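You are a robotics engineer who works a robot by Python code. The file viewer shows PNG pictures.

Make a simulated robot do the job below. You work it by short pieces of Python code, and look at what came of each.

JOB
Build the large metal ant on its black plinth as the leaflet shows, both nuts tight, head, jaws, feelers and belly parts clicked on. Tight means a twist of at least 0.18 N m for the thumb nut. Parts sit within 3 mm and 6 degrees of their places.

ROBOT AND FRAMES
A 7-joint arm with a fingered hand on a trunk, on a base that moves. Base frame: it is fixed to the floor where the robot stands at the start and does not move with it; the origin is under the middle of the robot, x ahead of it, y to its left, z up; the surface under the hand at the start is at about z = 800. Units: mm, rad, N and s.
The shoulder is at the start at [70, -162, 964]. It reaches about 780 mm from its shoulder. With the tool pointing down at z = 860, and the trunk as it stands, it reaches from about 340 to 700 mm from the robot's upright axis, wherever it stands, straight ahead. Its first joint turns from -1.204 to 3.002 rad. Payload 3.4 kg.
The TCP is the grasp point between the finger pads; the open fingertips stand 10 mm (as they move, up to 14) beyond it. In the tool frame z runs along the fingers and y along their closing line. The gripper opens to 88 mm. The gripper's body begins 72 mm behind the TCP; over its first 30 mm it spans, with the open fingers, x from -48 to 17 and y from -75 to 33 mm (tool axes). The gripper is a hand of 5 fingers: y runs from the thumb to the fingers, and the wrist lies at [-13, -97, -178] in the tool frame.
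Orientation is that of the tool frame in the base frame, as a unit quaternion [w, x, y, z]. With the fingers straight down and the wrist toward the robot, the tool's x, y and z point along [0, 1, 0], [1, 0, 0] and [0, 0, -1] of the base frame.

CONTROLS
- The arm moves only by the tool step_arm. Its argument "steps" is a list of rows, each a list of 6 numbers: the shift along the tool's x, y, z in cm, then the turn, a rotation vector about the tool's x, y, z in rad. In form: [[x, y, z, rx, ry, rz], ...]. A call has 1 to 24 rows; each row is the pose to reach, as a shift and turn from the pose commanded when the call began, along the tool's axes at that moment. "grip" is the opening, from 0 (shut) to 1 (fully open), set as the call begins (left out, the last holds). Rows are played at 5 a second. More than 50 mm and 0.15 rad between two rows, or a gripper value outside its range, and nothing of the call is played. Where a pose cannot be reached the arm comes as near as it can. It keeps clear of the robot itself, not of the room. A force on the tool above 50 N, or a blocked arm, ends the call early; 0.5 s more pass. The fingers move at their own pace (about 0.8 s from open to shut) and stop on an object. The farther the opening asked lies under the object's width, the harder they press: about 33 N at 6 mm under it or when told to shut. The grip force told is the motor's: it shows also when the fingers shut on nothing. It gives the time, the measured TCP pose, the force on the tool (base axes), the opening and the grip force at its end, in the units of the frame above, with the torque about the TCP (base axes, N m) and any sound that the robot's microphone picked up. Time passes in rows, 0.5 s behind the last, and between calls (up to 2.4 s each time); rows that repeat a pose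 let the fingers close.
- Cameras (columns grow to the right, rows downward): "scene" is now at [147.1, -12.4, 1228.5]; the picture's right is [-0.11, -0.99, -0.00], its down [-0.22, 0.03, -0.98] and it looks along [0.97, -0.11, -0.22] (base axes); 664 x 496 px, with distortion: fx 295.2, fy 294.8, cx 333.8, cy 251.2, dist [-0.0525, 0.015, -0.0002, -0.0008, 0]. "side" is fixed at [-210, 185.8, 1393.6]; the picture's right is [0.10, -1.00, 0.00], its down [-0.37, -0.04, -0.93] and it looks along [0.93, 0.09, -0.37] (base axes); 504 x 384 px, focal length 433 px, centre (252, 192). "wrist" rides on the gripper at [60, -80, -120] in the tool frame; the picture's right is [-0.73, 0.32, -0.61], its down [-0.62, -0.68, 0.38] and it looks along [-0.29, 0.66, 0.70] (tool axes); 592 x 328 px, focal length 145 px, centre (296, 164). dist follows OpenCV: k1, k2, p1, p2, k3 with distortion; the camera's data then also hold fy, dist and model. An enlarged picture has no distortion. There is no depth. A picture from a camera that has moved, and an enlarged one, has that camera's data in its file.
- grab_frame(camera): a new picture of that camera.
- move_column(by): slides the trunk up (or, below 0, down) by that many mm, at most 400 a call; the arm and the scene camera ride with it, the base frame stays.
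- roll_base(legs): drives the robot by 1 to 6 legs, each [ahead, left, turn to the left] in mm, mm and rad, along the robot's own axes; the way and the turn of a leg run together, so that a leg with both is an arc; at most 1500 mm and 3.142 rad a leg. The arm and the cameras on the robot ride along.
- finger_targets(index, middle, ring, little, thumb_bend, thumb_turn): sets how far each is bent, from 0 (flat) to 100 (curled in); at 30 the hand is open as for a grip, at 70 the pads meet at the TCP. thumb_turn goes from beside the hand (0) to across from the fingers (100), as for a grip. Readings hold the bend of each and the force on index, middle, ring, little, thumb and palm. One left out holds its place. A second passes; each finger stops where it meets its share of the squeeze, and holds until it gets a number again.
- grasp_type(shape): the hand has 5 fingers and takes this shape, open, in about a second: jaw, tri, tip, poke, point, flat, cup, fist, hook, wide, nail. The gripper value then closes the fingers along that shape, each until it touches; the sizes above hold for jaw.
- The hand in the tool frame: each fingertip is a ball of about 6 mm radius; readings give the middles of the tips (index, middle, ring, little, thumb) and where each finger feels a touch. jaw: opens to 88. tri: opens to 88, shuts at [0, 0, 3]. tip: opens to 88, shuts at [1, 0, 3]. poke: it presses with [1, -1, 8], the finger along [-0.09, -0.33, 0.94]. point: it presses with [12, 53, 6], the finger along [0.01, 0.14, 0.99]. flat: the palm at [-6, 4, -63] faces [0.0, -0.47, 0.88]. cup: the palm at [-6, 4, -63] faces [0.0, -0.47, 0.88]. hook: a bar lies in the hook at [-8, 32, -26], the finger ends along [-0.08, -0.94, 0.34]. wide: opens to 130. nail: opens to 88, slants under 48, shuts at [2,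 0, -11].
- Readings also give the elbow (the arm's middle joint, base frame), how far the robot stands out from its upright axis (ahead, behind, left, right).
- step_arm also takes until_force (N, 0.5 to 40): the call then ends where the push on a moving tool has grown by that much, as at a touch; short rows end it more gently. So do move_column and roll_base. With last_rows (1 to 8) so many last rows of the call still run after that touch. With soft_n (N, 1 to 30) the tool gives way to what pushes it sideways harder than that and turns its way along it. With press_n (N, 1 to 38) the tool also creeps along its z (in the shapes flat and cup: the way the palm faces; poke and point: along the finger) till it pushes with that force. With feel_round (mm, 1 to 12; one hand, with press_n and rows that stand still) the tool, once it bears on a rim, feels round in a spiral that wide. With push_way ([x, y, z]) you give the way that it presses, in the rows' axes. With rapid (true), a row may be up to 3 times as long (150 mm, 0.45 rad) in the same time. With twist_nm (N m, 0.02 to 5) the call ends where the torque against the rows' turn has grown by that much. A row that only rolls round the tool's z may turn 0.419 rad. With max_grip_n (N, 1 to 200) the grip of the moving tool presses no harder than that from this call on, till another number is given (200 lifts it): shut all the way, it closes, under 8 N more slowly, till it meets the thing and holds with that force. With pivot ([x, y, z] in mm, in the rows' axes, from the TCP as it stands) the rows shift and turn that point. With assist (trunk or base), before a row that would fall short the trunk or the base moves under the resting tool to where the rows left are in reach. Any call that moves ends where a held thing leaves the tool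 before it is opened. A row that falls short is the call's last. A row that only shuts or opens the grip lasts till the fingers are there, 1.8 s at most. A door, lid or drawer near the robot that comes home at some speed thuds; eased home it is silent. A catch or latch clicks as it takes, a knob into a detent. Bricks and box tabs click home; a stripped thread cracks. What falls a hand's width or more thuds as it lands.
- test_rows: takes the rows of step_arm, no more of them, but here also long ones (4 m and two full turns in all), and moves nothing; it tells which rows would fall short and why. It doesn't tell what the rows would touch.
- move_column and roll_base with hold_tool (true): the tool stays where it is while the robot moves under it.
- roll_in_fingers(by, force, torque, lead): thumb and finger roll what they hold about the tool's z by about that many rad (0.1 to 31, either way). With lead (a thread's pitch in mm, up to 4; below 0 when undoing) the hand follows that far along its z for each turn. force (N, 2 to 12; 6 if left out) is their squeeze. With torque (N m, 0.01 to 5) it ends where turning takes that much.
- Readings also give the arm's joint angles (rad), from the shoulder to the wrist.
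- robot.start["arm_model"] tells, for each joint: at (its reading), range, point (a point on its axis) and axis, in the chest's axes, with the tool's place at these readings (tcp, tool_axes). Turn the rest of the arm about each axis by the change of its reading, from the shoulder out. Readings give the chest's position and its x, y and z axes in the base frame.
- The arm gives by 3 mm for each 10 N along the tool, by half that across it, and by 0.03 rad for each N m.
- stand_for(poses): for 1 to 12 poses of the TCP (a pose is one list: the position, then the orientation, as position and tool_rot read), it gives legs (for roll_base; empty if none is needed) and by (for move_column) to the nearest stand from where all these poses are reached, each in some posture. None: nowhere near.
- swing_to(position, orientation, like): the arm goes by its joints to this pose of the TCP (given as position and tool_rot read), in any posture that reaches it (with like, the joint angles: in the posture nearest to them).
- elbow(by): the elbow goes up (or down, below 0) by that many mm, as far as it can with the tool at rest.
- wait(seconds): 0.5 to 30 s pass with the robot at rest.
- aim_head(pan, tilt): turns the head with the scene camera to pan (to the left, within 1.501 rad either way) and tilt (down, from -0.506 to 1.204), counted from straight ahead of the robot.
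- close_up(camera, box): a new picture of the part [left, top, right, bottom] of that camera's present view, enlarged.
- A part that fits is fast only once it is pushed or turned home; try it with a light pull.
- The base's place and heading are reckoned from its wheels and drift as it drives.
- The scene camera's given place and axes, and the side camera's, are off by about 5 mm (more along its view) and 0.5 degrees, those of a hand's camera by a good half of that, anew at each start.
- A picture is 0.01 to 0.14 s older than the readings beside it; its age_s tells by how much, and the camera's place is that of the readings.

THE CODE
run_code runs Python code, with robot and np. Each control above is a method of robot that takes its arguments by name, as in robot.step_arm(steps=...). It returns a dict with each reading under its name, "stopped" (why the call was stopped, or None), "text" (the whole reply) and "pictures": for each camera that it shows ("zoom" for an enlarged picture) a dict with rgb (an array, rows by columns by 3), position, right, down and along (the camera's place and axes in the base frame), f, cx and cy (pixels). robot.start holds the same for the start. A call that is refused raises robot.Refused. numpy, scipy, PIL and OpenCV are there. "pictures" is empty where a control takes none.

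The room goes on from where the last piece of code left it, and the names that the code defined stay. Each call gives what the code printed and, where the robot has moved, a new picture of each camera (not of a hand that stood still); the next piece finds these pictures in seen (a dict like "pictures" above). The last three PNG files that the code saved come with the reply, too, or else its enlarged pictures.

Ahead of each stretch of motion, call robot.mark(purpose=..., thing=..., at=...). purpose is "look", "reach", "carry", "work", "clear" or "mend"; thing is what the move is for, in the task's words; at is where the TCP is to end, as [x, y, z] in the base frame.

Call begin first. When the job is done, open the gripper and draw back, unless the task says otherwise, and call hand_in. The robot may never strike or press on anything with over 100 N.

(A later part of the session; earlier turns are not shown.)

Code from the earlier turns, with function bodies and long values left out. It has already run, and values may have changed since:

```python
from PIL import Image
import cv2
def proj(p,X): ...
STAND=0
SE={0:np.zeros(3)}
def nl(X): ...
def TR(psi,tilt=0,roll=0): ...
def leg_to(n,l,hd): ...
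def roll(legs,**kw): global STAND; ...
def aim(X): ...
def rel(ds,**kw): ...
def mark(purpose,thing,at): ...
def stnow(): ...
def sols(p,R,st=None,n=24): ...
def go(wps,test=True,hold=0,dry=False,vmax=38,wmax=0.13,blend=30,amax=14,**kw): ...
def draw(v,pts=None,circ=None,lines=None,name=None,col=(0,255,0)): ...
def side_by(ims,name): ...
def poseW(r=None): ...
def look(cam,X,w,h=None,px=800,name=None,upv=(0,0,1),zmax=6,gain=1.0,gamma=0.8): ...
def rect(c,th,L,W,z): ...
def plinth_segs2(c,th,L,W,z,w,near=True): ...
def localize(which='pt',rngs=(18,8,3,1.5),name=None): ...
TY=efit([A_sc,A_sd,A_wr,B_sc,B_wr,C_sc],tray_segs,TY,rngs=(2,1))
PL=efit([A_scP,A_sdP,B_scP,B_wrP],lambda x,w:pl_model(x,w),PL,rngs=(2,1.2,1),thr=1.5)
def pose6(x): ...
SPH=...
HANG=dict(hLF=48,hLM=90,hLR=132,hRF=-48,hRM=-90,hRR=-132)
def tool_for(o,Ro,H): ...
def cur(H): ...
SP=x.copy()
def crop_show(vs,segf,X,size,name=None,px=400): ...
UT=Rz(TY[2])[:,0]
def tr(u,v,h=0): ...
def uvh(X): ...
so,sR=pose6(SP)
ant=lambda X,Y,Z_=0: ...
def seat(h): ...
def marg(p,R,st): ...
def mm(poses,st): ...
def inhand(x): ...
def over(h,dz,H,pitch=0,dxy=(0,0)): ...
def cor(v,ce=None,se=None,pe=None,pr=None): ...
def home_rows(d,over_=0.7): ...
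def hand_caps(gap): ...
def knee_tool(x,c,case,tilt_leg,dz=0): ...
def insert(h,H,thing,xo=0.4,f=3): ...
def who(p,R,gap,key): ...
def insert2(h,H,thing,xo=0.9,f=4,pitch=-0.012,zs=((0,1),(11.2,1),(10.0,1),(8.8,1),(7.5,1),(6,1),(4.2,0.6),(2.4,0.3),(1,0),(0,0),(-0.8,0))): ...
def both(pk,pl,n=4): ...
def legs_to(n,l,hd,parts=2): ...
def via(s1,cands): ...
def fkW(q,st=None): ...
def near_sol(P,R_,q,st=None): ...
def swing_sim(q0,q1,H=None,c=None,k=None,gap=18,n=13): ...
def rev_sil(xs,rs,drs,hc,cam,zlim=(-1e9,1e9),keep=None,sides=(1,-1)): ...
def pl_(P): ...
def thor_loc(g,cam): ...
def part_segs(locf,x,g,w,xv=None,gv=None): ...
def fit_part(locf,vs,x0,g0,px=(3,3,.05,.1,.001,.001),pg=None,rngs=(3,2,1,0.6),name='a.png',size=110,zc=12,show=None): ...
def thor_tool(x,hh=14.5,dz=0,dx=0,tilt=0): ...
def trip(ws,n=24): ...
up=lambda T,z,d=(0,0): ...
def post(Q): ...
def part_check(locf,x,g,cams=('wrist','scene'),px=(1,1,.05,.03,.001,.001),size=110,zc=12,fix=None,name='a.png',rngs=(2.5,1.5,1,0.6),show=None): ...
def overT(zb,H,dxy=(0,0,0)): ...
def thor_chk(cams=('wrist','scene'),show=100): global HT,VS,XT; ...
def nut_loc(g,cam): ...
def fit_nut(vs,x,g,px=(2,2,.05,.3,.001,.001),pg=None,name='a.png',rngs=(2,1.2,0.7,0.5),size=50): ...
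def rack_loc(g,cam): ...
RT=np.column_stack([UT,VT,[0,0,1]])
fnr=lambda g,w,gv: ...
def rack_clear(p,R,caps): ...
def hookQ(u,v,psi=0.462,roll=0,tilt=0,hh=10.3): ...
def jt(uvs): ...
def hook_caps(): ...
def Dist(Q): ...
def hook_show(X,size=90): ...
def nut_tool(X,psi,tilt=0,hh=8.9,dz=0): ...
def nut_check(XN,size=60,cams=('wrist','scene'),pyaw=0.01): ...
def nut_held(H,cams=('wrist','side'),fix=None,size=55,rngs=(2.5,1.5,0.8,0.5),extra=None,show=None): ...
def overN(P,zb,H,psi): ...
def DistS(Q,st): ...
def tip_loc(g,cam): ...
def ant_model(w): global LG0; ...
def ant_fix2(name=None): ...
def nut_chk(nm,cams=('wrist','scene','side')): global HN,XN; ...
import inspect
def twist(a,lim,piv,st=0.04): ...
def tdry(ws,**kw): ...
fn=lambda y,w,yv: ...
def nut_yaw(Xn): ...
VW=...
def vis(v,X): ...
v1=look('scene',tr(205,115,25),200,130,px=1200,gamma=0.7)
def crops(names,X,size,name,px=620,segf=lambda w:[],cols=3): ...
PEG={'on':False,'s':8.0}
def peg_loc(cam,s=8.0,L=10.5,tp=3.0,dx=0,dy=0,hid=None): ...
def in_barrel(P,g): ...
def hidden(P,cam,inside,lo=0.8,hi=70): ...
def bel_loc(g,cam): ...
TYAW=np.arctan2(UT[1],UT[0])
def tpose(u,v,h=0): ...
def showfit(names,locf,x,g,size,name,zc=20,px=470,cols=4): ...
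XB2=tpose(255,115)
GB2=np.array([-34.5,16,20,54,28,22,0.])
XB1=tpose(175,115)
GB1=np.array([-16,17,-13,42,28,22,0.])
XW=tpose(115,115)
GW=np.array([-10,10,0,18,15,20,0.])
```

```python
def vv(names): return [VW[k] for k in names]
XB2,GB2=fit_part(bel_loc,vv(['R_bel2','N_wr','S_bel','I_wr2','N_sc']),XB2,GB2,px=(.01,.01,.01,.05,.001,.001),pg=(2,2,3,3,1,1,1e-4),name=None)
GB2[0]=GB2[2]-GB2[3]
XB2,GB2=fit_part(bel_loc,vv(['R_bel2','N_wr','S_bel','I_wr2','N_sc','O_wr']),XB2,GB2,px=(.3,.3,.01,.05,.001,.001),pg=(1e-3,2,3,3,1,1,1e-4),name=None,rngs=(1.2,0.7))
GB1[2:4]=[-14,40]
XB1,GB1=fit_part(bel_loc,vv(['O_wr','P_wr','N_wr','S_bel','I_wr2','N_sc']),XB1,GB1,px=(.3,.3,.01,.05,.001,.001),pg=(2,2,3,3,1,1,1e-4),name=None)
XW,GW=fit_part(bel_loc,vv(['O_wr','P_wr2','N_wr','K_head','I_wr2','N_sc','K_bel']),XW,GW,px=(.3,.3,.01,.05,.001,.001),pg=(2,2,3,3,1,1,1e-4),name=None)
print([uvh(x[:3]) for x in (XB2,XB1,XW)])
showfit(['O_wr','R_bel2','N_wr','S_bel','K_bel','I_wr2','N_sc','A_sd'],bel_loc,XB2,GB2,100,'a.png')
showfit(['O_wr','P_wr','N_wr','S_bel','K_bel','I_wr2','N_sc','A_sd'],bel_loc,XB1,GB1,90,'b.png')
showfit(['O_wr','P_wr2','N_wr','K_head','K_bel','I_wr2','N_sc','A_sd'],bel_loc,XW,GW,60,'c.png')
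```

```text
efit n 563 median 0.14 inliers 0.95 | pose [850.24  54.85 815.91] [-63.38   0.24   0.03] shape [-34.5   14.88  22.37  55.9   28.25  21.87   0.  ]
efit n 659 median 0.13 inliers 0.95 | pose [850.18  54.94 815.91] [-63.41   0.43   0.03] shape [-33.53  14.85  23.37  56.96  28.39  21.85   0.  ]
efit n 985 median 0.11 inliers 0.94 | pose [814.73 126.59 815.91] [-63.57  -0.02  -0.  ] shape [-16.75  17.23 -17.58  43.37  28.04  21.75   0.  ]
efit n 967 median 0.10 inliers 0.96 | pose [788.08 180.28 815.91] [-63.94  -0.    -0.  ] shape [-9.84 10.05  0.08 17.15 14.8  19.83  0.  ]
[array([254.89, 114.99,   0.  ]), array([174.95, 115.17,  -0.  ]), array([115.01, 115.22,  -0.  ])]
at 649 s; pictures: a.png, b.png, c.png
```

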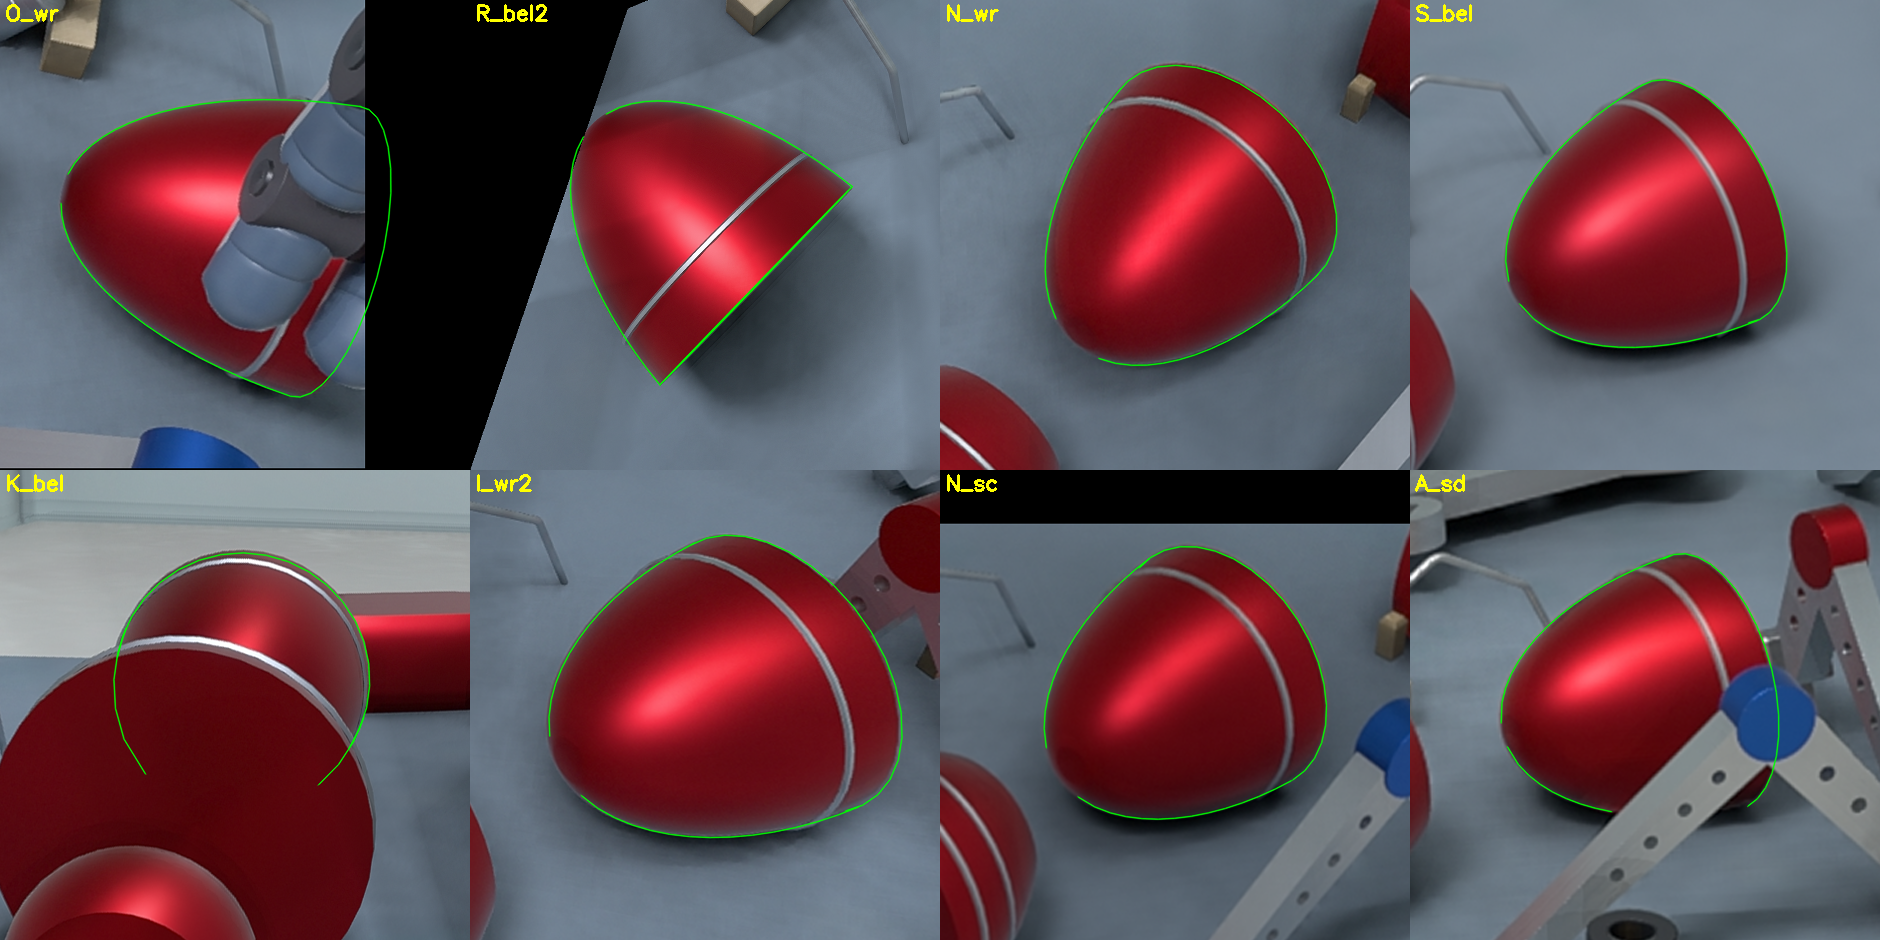

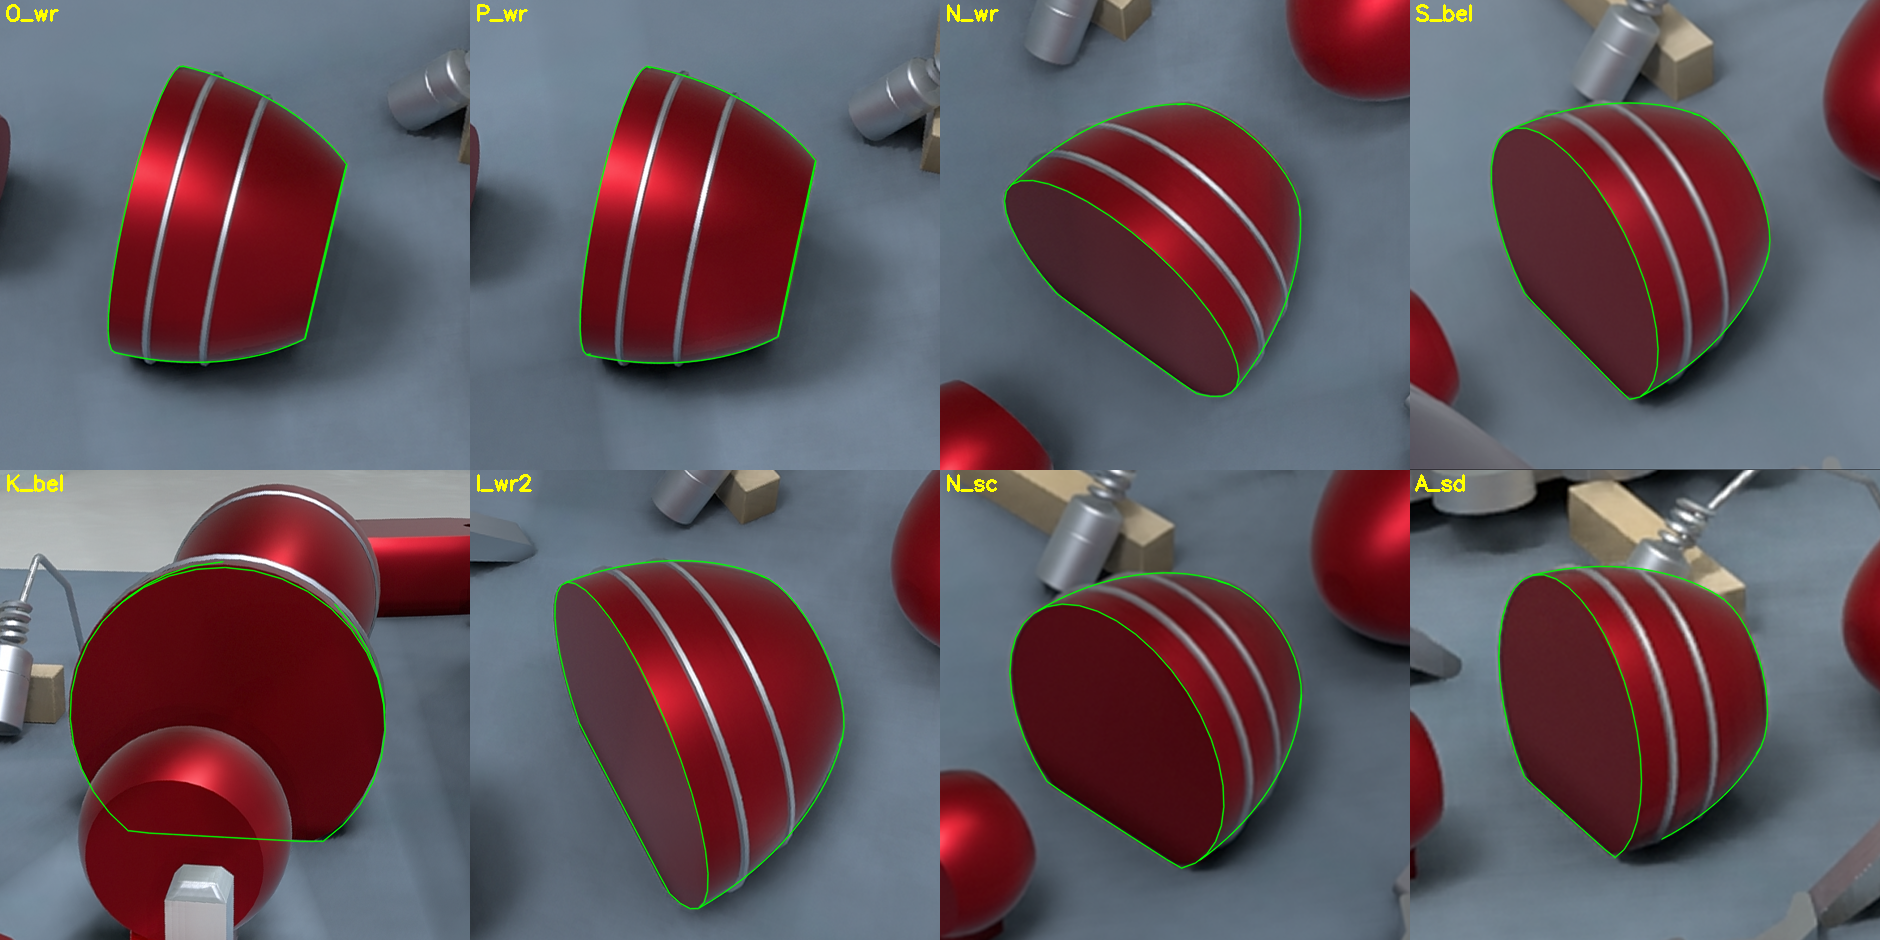

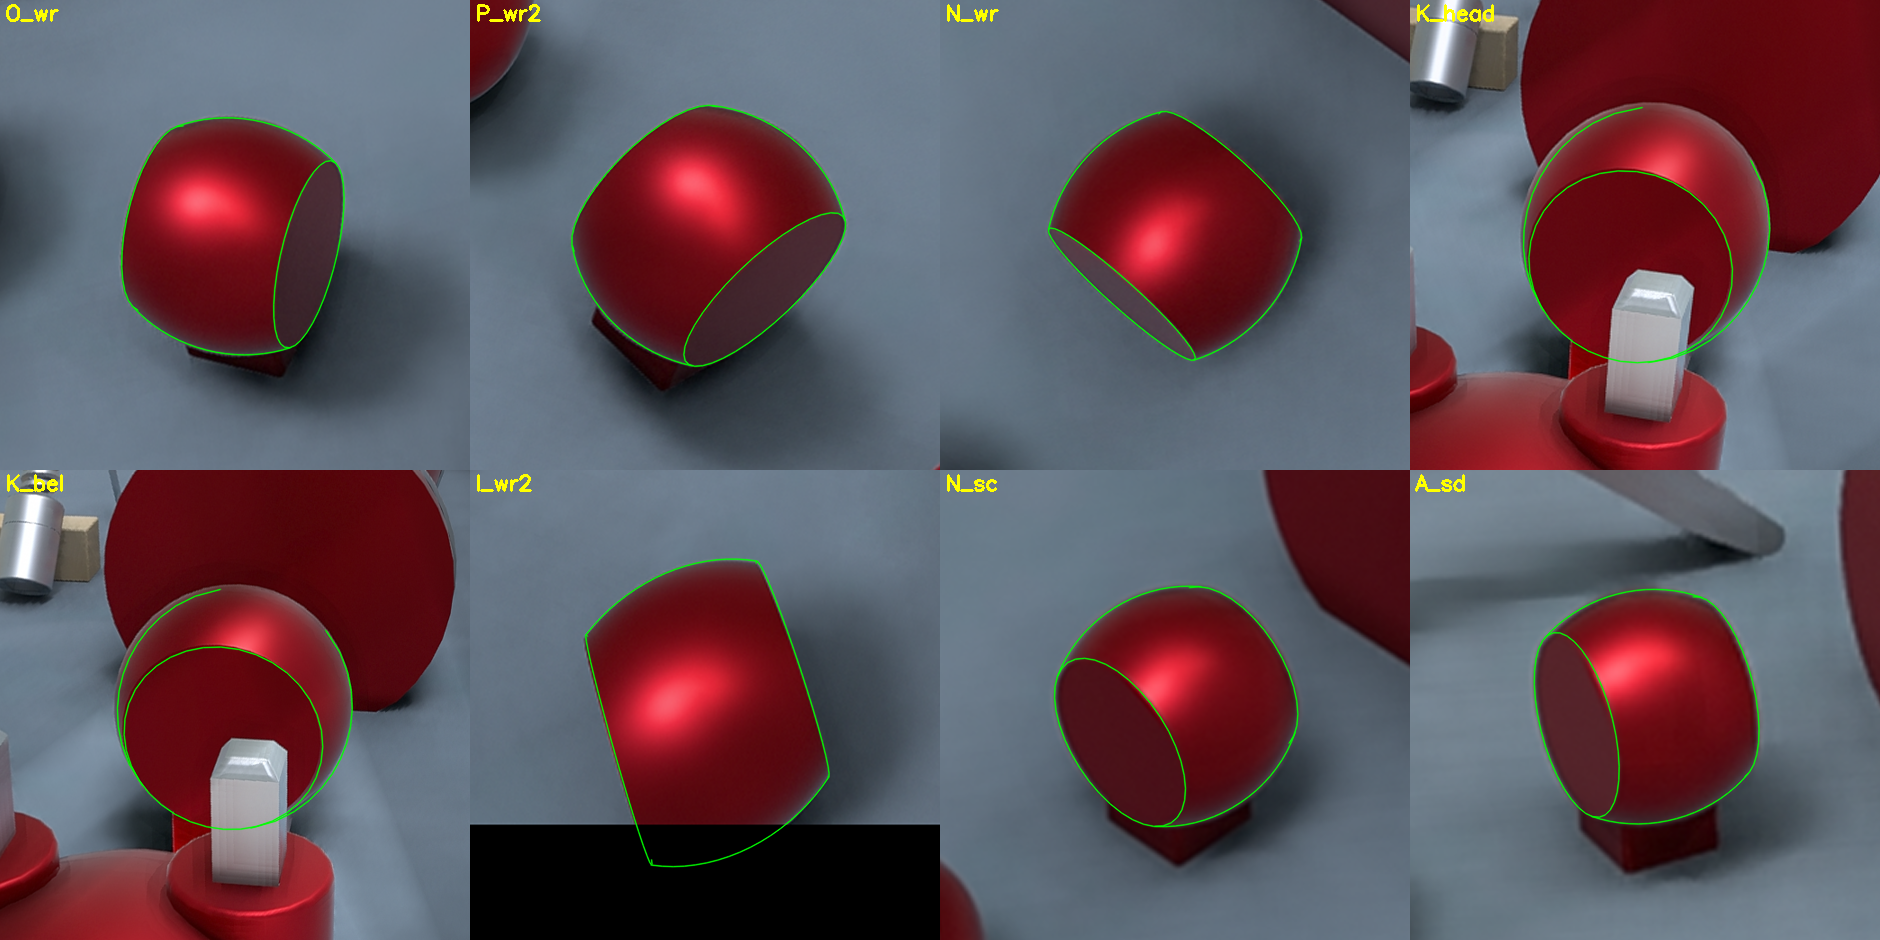

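```python
AY=SP[3];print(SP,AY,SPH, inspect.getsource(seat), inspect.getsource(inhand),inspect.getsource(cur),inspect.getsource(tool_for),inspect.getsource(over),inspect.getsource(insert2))
def hole6(h):
    return np.array([*ant(SPH[h][0],SPH[h][1],0),AYAW,0,0])
print(ant(0,0,0),ant(100,0,0))
```

```text
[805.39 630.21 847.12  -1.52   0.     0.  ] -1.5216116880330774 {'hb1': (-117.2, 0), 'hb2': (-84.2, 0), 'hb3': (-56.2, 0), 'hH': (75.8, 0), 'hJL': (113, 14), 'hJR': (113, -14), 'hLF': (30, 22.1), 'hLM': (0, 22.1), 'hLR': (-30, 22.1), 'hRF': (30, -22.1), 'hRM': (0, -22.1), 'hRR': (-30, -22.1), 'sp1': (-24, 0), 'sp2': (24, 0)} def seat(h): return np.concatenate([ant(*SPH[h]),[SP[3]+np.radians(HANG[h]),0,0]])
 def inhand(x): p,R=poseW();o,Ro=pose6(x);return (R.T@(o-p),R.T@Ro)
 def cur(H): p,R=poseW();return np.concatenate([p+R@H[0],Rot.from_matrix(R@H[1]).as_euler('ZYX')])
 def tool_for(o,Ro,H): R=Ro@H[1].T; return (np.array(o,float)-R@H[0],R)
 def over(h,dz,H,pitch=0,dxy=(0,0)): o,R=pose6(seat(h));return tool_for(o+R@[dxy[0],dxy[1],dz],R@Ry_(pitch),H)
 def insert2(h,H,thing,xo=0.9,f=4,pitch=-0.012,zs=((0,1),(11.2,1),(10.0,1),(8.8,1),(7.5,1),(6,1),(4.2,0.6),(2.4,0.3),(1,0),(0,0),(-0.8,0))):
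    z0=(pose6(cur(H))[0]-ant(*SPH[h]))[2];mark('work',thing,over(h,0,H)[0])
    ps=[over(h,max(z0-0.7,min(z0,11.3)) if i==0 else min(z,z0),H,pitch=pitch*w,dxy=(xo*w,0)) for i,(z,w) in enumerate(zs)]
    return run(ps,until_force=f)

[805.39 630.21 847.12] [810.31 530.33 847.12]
at 649 s; pictures: none, as the robot has not moved
```

```python
for h in ('hb1','hb2','hb3','hH','hJL','hJR'): HANG.setdefault(h,0)
print({h:HANG[h] for h in ('hb1','hb2','hb3','hH','hJL','hJR')})
def gpose(x,gl,rel_psi=np.pi/2,tilt=0,roll=0,cy=-1.0,cz=3.0):
    """tool pose that has the local point gl of the part between the pads"""
    o,Ro=pose6(x);Rt=TR(x[3]+rel_psi,tilt,roll);return o+Ro@np.array(gl,float)-Rt@np.array([0,cy,cz]),Rt
import time;t0=time.time()
def sc2(poses,ls=(150,200,250,300,350,400),hds=(0.5,0.8,1.1,1.4),zs=(1075,)):
    return {(246,l,h,z):round(float(mm(poses,(246,l,h,z))),2) for l in ls for h in hds for z in zs}
def table(d):
    ls=sorted({k[1] for k in d});hs=sorted({k[2] for k in d})
    for z in sorted({k[3] for k in d}):
        for h in hs: print('  z',z,'hd',h,' '.join('%5.2f'%d[(246,l,h,z)] for l in ls))
upp=lambda Q,z:(Q[0]+[0,0,z],Q[1])
P_={'W':gpose(XW,[0,0,20]),'B1':gpose(XB1,[-3,0,22]),'B2':gpose(XB2,[2,0,22]),'hb3':gpose(seat('hb3'),[0,0,20]),'hb1':gpose(seat('hb1'),[2,0,22]),'hH':gpose(seat('hH'),[0,0,15])}
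SC_={}
for k,Q in P_.items():
    SC_[k]=sc2([Q,upp(Q,45)]);print(k);table(SC_[k])
print(time.time()-t0)
```

```text
{'hb1': 0, 'hb2': 0, 'hb3': 0, 'hH': 0, 'hJL': 0, 'hJR': 0}
W
  z 1075 hd 0.5  0.49  0.38  0.33  0.33  0.34  0.31
  z 1075 hd 0.8  0.49  0.57  0.58  0.58  0.57  0.54
  z 1075 hd 1.1  0.34  0.28  0.25  0.31  0.40  0.51
  z 1075 hd 1.4  0.18  0.22  0.33  0.25  0.17  0.16
B1
  z 1075 hd 0.5  0.40  0.35  0.34  0.36  0.33  0.40
  z 1075 hd 0.8  0.56  0.58  0.56  0.53  0.50  0.35
  z 1075 hd 1.1  0.30  0.28  0.33  0.43  0.50 -1.00
  z 1075 hd 1.4  0.25  0.36  0.26  0.13  0.00 -1.00
B2
  z 1075 hd 0.5  0.39  0.34  0.37  0.43 -1.00 -1.00
  z 1075 hd 0.8  0.55  0.50  0.47  0.38 -1.00 -1.00
  z 1075 hd 1.1  0.33  0.42  0.54  0.01 -1.00 -1.00
  z 1075 hd 1.4  0.31  0.17  0.11 -1.00 -1.00 -1.00
hb3
  z 1075 hd 0.5 -1.00 -1.00 -1.00 -1.00 -0.03  0.33
  z 1075 hd 0.8 -1.00 -1.00  0.06  0.29  0.29  0.32
  z 1075 hd 1.1 -1.00  0.21  0.25  0.20  0.20  0.21
  z 1075 hd 1.4  0.20  0.13  0.08  0.00 -1.00  0.45
hb1
  z 1075 hd 0.5 -1.00 -1.00 -1.00 -1.00 -1.00 -1.00
  z 1075 hd 0.8 -1.00 -1.00 -1.00 -1.00  0.22  0.31
  z 1075 hd 1.1 -1.00 -1.00  0.12  0.27  0.22  0.24
  z 1075 hd 1.4 -1.00  0.23  0.17  0.13  0.11 -1.00
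hH
  z 1075 hd 0.5 -1.00  0.34  0.34  0.32  0.39  0.37
  z 1075 hd 0.8  0.26  0.28  0.23  0.29  0.27  0.25
  z 1075 hd 1.1  0.21  0.16  0.11  0.07  0.05  0.32
  z 1075 hd 1.4 -1.00 -1.00  0.40  0.51  0.50  0.46
0.7564170360565186
at 649 s; pictures: none, as the robot has not moved
```

```python
allp=[q for Q in P_.values() for q in (Q,upp(Q,45))]
d=sc2(allp,ls=(230,250,270,290,310),hds=(0.85,0.95,1.05,1.15),zs=(1000,1040,1075,1110));table(d)
```

```text
z 1000 hd 0.85 -1.00 -1.00 -1.00 -1.00 -1.00
  z 1000 hd 0.95 -1.00 -1.00 -1.00 -1.00  0.09
  z 1000 hd 1.05 -1.00 -1.00  0.04  0.05 -1.00
  z 1000 hd 1.15 -1.00  0.03 -1.00 -1.00 -1.00
  z 1040 hd 0.85 -1.00 -1.00 -1.00 -1.00 -1.00
  z 1040 hd 0.95 -1.00 -1.00 -1.00  0.07  0.15
  z 1040 hd 1.05 -1.00 -1.00  0.07  0.10 -0.01
  z 1040 hd 1.15  0.00  0.08 -1.00  0.02 -1.00
  z 1075 hd 0.85 -1.00 -1.00 -1.00 -1.00 -0.00
  z 1075 hd 0.95 -1.00 -1.00 -1.00  0.11  0.10
  z 1075 hd 1.05 -1.00 -0.02  0.12  0.15 -1.00
  z 1075 hd 1.15  0.04  0.13  0.04  0.07 -1.00
  z 1110 hd 0.85 -1.00 -1.00 -1.00 -1.00 -1.00
  z 1110 hd 0.95 -1.00 -1.00 -1.00  0.05  0.01
  z 1110 hd 1.05 -1.00 -1.00  0.14  0.17 -1.00
  z 1110 hd 1.15 -0.01  0.18  0.10 -0.02 -1.00
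at 649 s; pictures: none, as the robot has not moved
```

```python
S1=(246,285,1.03,1075)
for k,Q in P_.items(): print(k,[(round(float(a[0]),2),round(a[1])) for a in (marg(*Q,S1),marg(*upp(Q,45),S1))])
def swv(Q,st):
    for m,q,e,D in sorted(sols(*Q,st,36),key=lambda x:x[1][0]):
        if q[5]<0: print('   m %.2f'%m,np.round(q,2),np.round(nl(e)),round(D))
Q=(np.array([804.8,655,920.]),TR(0.75))
s0=stnow()
for f in (0,0.5,1):
    st=tuple(np.array(s0)*(1-f)+np.array(S1)*f);print(st);swv(Q,st)
```

```text
W [(0.41, 432), (0.32, 428)]
B1 [(0.49, 479), (0.39, 476)]
B2 [(0.38, 552), (0.43, 549)]
hb3 [(0.31, 517), (0.26, 517)]
hb1 [(0.29, 556), (0.24, 556)]
hH [(0.19, 445), (0.13, 444)]
(np.float64(246.83880614121293), np.float64(34.069898121252024), np.float64(1.440686866582709), np.float64(1074.4))
   m 0.00 [-1.15  2.42  0.41  0.75  2.1  -0.72  0.59] [ 695.  159. 1148.] 552
   m 0.02 [-1.13  2.47  0.23  0.75  2.31 -0.66  0.52] [ 688.  168. 1155.] 552
   m 0.03 [-1.12  2.53  0.06  0.75  2.54 -0.62  0.44] [ 681.  178. 1160.] 552
   m 0.04 [ 1.22  0.6  -0.02  0.75  0.1  -1.38  0.21] [ 682.  188. 1013.] 552
   m 0.04 [ 1.22  0.54  0.14  0.75 -0.05 -1.38  0.14] [ 675.  199. 1011.] 552
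   m 0.05 [ 1.22  0.66 -0.19  0.75  0.25 -1.36  0.28] [ 689.  177. 1017.] 552
   m 0.04 [ 1.23  0.48  0.3   0.75 -0.2  -1.37  0.07] [ 667.  210. 1012.] 552
   m 0.07 [ 1.24  0.71 -0.36  0.75  0.39 -1.34  0.35] [ 696.  167. 1023.] 552
   m 0.06 [ 1.26  0.43  0.45  0.75 -0.34 -1.35  0.01] [ 660.  220. 1014.] 552
   m 0.10 [ 1.28  0.76 -0.55  0.75  0.54 -1.31  0.41] [ 701.  158. 1031.] 552
   m 0.09 [ 1.29  0.38  0.61  0.75 -0.49 -1.32 -0.06] [ 653.  230. 1020.] 552
   m 0.14 [ 1.33  0.81 -0.75  0.75  0.68 -1.27  0.47] [ 706.  150. 1041.] 552
   m 0.13 [ 1.33  0.33  0.76  0.75 -0.63 -1.29 -0.12] [ 646.  239. 1027.] 552
   m 0.17 [ 1.38  0.29  0.91  0.75 -0.78 -1.24 -0.17] [ 641.  247. 1036.] 552
   m 0.19 [ 1.39  0.85 -0.97  0.75  0.82 -1.23  0.52] [ 710.  144. 1052.] 552
   m 0.22 [ 1.43  0.26  1.06  0.75 -0.92 -1.19 -0.22] [ 636.  254. 1046.] 552
   m 0.24 [ 1.47  0.88 -1.19  0.75  0.97 -1.17  0.57] [ 712.  139. 1064.] 552
   m 0.28 [ 1.48  0.24  1.21  0.75 -1.06 -1.13 -0.26] [ 632.  259. 1058.] 552
   m 0.34 [ 1.54  0.22  1.36  0.75 -1.21 -1.07 -0.3 ] [ 629.  262. 1071.] 552
   m 0.30 [ 1.56  0.89 -1.42  0.75  1.11 -1.11  0.61] [ 713.  137. 1077.] 552
   m 0.41 [ 1.6   0.21  1.51  0.75 -1.36 -1.01 -0.32] [ 628.  263. 1084.] 552
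   m 0.36 [ 1.66  0.89 -1.66  0.75  1.26 -1.05  0.64] [ 713.  136. 1090.] 552
   m 0.48 [ 1.66  0.21  1.67  0.75 -1.51 -0.94 -0.33] [ 628.  262. 1098.] 552
   m 0.54 [ 1.72  0.22  1.82  0.75 -1.68 -0.87 -0.33] [ 629.  259. 1111.] 552
   m 0.43 [ 1.75  0.88 -1.9   0.75  1.41 -0.98  0.65] [ 712.  137. 1104.] 552
   m 0.60 [ 1.77  0.24  1.97  0.75 -1.85 -0.8  -0.31] [ 631.  255. 1123.] 552
   m 0.45 [ 1.83  0.27  2.12  0.75 -2.03 -0.74 -0.27] [ 635.  248. 1134.] 552
   m 0.44 [ 1.83  0.86 -2.12  0.75  1.57 -0.91  0.66] [ 709.  140. 1116.] 552
   m 0.30 [ 1.88  0.3   2.27  0.75 -2.24 -0.68 -0.22] [ 640.  241. 1144.] 552
   m 0.23 [ 1.9   0.82 -2.34  0.75  1.73 -0.85  0.65] [ 705.  145. 1128.] 552
   m 0.15 [ 1.92  0.34  2.42  0.75 -2.46 -0.63 -0.14] [ 645.  232. 1152.] 552
   m 0.02 [ 1.95  0.78 -2.54  0.75  1.91 -0.78  0.63] [ 700.  151. 1139.] 552
(np.float64(246.41940307060645), np.float64(159.53494906062602), np.float64(1.2353434332913547), np.float64(1074.7))
   m 0.03 [-1.12  2.21  0.82  1.14  1.54 -0.83  0.76] [ 719.  137. 1145.] 511
   m 0.12 [-1.03  2.28  0.6   1.14  1.69 -0.72  0.76] [ 713.  147. 1164.] 511
   m 0.18 [-0.97  2.35  0.4   1.14  1.85 -0.63  0.73] [ 706.  160. 1181.] 511
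   m 0.13 [-0.94  2.44  0.22  1.14  2.05 -0.53  0.66] [ 698.  175. 1195.] 511
   m 0.04 [-0.92  2.52  0.06  1.14  2.3  -0.45  0.53] [ 689.  193. 1205.] 511
   m 0.04 [ 1.18  0.9  -0.72  1.14  0.78 -1.37  0.5 ] [ 720.  146. 1017.] 511
   m 0.12 [ 1.29  0.96 -0.95  1.14  0.91 -1.29  0.57] [ 724.  136. 1036.] 511
   m 0.01 [ 1.31  0.07  1.    1.14 -0.73 -1.4  -0.51] [ 631.  337. 1011.] 511
   m 0.09 [ 1.39  0.03  1.15  1.14 -0.86 -1.33 -0.58] [ 625.  347. 1031.] 511
   m 0.20 [ 1.43  1.   -1.22  1.14  1.03 -1.21  0.63] [ 726.  129. 1057.] 511
   m 0.17 [ 1.47 -0.    1.3   1.14 -0.98 -1.25 -0.64] [ 620.  354. 1051.] 511
   m 0.26 [ 1.55 -0.02  1.45  1.14 -1.11 -1.16 -0.7 ] [ 618.  358. 1073.] 511
   m 0.29 [ 1.59  1.02 -1.51  1.14  1.16 -1.12  0.68] [ 727.  126. 1080.] 511
   m 0.35 [ 1.64 -0.02  1.6   1.14 -1.23 -1.07 -0.74] [ 617.  358. 1096.] 511
   m 0.39 [ 1.73 -0.01  1.76  1.14 -1.35 -0.97 -0.78] [ 617.  354. 1118.] 511
   m 0.39 [ 1.75  1.01 -1.8   1.14  1.28 -1.03  0.72] [ 726.  126. 1102.] 511
   m 0.41 [ 1.81  0.01  1.91  1.14 -1.48 -0.87 -0.8 ] [ 619.  347. 1139.] 511
   m 0.45 [ 1.89  0.05  2.06  1.14 -1.62 -0.77 -0.8 ] [ 623.  337. 1159.] 511
   m 0.49 [ 1.9   0.98 -2.07  1.14  1.41 -0.93  0.75] [ 723.  130. 1124.] 511
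   m 0.36 [ 1.96  0.09  2.21  1.14 -1.78 -0.67 -0.78] [ 628.  324. 1176.] 511
   m 0.24 [ 2.02  0.93 -2.32  1.14  1.54 -0.83  0.76] [ 719.  137. 1145.] 511
   m 0.22 [ 2.03  0.15  2.35  1.14 -1.97 -0.57 -0.73] [ 635.  309. 1191.] 511
   m 0.08 [ 2.09  0.21  2.49  1.14 -2.19 -0.48 -0.63] [ 643.  291. 1203.] 511
   m 0.02 [ 2.11  0.86 -2.55  1.14  1.69 -0.72  0.76] [ 713.  147. 1164.] 511
(np.float64(246.0), np.float64(285.0), np.float64(1.03), np.float64(1075.0))
   m 0.07 [-1.08  2.17  0.82  1.29  1.55 -0.78  0.65] [ 701.  153. 1148.] 491
   m 0.17 [-0.98  2.25  0.59  1.29  1.69 -0.67  0.65] [ 696.  165. 1171.] 491
   m 0.23 [-0.91  2.33  0.4   1.29  1.85 -0.56  0.61] [ 691.  181. 1190.] 491
   m 0.14 [-0.87  2.42  0.22  1.29  2.06 -0.45  0.52] [ 686.  199. 1207.] 491
   m 0.05 [-0.85  2.52  0.07  1.29  2.35 -0.36  0.35] [ 679.  220. 1220.] 491
   m 0.02 [ 1.09  0.9  -0.62  1.29  0.85 -1.4   0.39] [ 703.  169. 1002.] 491
   m 0.10 [ 1.2   0.98 -0.86  1.29  0.97 -1.31  0.46] [ 706.  156. 1024.] 491
   m 0.20 [ 1.35  1.03 -1.13  1.29  1.08 -1.21  0.52] [ 707.  147. 1048.] 491
   m 0.06 [ 1.47 -0.09  1.33  1.29 -0.91 -1.35 -0.89] [ 633.  421. 1052.] 491
   m 0.30 [ 1.54  1.06 -1.43  1.29  1.19 -1.11  0.57] [ 707.  142. 1073.] 491
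   m 0.15 [ 1.57 -0.11  1.48  1.29 -1.03 -1.26 -0.96] [ 631.  425. 1077.] 491
   m 0.25 [ 1.66 -0.11  1.64  1.29 -1.14 -1.16 -1.02] [ 630.  424. 1102.] 491
   m 0.41 [ 1.73  1.05 -1.75  1.29  1.31 -1.    0.61] [ 706.  142. 1099.] 491
   m 0.30 [ 1.76 -0.1   1.79  1.29 -1.25 -1.06 -1.06] [ 630.  420. 1128.] 491
   m 0.33 [ 1.85 -0.07  1.95  1.29 -1.37 -0.95 -1.1 ] [ 631.  411. 1152.] 491
   m 0.52 [ 1.91  1.02 -2.05  1.29  1.42 -0.89  0.64] [ 704.  145. 1124.] 491
   m 0.37 [ 1.94 -0.03  2.1   1.29 -1.49 -0.83 -1.12] [ 634.  398. 1174.] 491
   m 0.32 [ 2.02  0.03  2.24  1.29 -1.62 -0.72 -1.12] [ 637.  381. 1193.] 491
   m 0.25 [ 2.06  0.97 -2.32  1.29  1.55 -0.78  0.65] [ 701.  153. 1148.] 491
   m 0.18 [ 2.09  0.09  2.38  1.29 -1.77 -0.61 -1.1 ] [ 642.  362. 1209.] 491
   m 0.04 [ 2.15  0.17  2.52  1.29 -1.95 -0.5  -1.04] [ 647.  340. 1222.] 491
   m 0.02 [ 2.16  0.89 -2.55  1.29  1.69 -0.67  0.65] [ 696.  165. 1171.] 491
at 649 s; pictures: none, as the robot has not moved
```

```python
def margU(p,R,st):
    s=[x for x in sols(p,R,st,72) if x[1][5]<0 and x[1][0]<0]
    return round(max([x[0] for x in s]+[-1]),2)
for psi in (0.1,0.3,0.5,0.7,0.9,1.1):
    print(psi,[margU(np.array([804.8,655,z]),TR(psi),tuple(np.array(s0)*(1-f)+np.array(S1)*f)) for z in (918,894.5) for f in (0,.25,.5,1)])
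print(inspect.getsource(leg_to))
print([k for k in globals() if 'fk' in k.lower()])
```

```text
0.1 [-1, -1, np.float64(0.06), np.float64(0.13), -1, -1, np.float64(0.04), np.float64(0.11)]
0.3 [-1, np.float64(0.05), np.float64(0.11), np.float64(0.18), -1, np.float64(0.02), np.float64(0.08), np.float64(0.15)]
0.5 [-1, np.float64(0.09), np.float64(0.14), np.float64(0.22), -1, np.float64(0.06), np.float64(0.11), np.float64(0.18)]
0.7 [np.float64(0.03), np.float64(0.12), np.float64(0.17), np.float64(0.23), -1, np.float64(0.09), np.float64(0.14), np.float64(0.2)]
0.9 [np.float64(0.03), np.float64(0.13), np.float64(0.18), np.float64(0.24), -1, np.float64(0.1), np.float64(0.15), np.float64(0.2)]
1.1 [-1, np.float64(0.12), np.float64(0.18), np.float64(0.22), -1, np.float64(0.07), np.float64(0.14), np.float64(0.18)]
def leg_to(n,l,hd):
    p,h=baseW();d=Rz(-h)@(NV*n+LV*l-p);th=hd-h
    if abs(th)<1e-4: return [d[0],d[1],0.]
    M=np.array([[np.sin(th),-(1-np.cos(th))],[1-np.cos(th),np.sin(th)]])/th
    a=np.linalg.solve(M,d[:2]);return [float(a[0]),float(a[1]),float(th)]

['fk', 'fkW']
at 649 s; pictures: none, as the robot has not moved
```

```python
p,R=poseW()
r=rel([[0,0,7],[-1,1,20]])
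r=go([(np.array([805,640,930.]),TR(0.8))],grip=38/88)
mark('reach','stand for the belly parts',poseW()[0])
r=roll(legs_to(*S1[:3]),hold_tool=True)
aim([800,560,830]);vs=localize('pt',rngs=(14,6,3,1.5),name='a.png');print(poseW()[0],stnow())
```

```text
stopped: no | time_s=649.5 force=[0.5, -0.4, 0.5] gripper_width=4.5 finger forces=[0.0, 0.1, 0.1, 0.0, 0.1, 0.0] joint angles=[-1.12, 2.47, 0.38, 0.86, 1.77, -1.13, 1.57] elbow [ 686.  167. 1160.]
   at [810.41 604.76 915.31]
stopped: no | time_s=651.6 force=[0.3, 0.2, 0.1] gripper_width=35.8 finger forces=[0.0, 0.0, 0.0, 0.1, 0.1, 0.1] joint angles=[-1.08, 2.29, 0.6, 0.91, 1.79, -0.78, 0.67] elbow [ 708.  124. 1154.]
   at [805.53 639.87 930.01] off [ 0.53 -0.13  0.01] deg [-0.03 -0.19 -0.07]
stopped: no | time_s=657.5 force=[0.3, -0.9, 0.4] gripper_width=35.8 finger forces=[0.2, 0.0, 0.0, 0.1, 0.0, 0.1] joint angles=[-0.91, 2.18, 0.59, 1.35, 1.69, -0.69, 0.56] elbow [ 693.  143. 1174.]
stand 10 [248.52 287.48   0.  ] 1.031686866582709
efit n 212 median 0.26 inliers 0.76 | stand 10 change [ 2.54 -4.08] -0.4403743138581284 base [251.07 287.79   0.  ] 1.0240008848646738
[809.27 637.59 929.11] (np.float64(251.06900112424927), np.float64(287.7892490560227), np.float64(1.0240008848646738), 1075.1)
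at 659 s; pictures: scene, wrist, side, a.png
```

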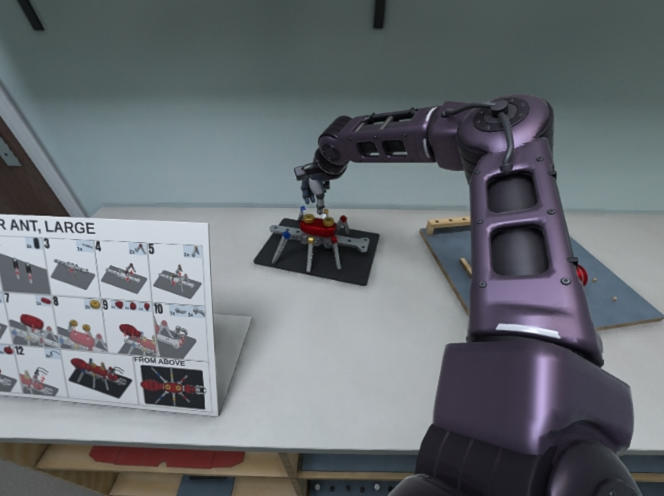

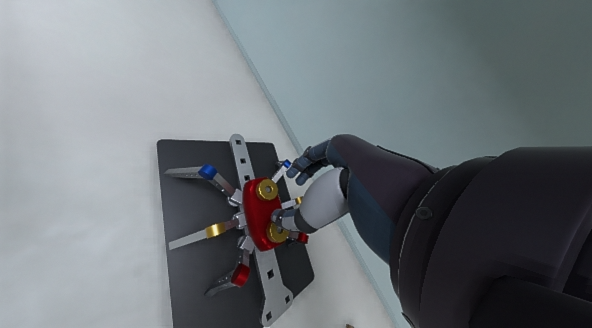

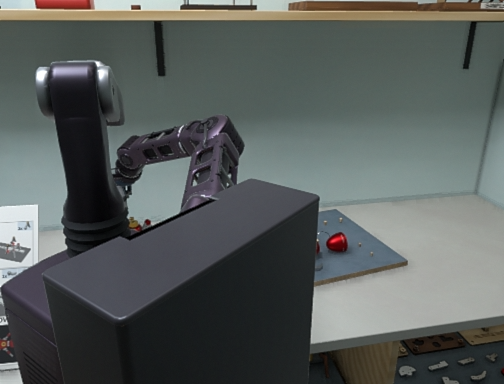

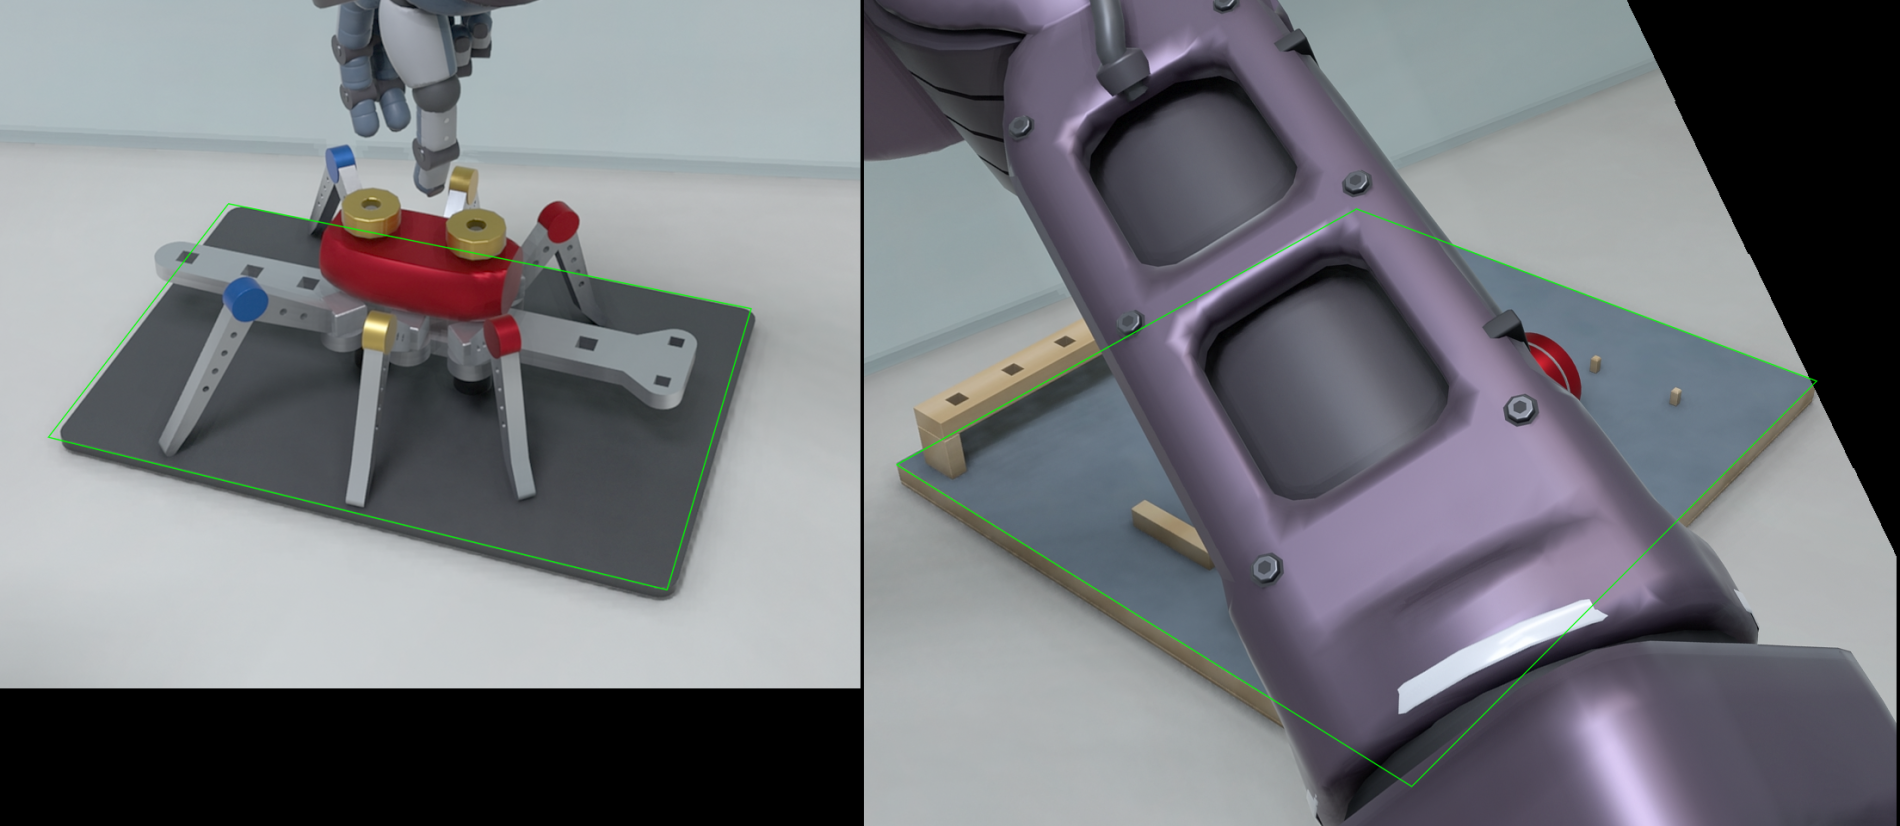

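```python
se0=SE[STAND].copy()
vs=localize('p',rngs=(8,5,3,1.5))
vt=look('scene',[TY[0],TY[1],815],600,480,px=1200)
side_by([draw(v,lines=[rect(PL[:2],*PL[2:]),rect(TY[:2],*TY[2:])]) for v in (vs[0],vt)],'a.png')
print(poseW()[0])
v=look('wrist',so,330,260,px=1300,gamma=0.7)
crop_show([v],lambda w:ant_model(w)+plinth_segs2(PL[:2],*PL[2:],w,False),so,330,'b.png',px=1100)
```

```text
efit n 68 median 0.02 inliers 0.93 | stand 10 change [1.24 2.88] 0.21178946801228216 base [252.45 287.76   0.  ] 1.0276973084025351
[809.52 640.38 929.11]
at 659 s; pictures: a.png, b.png
```

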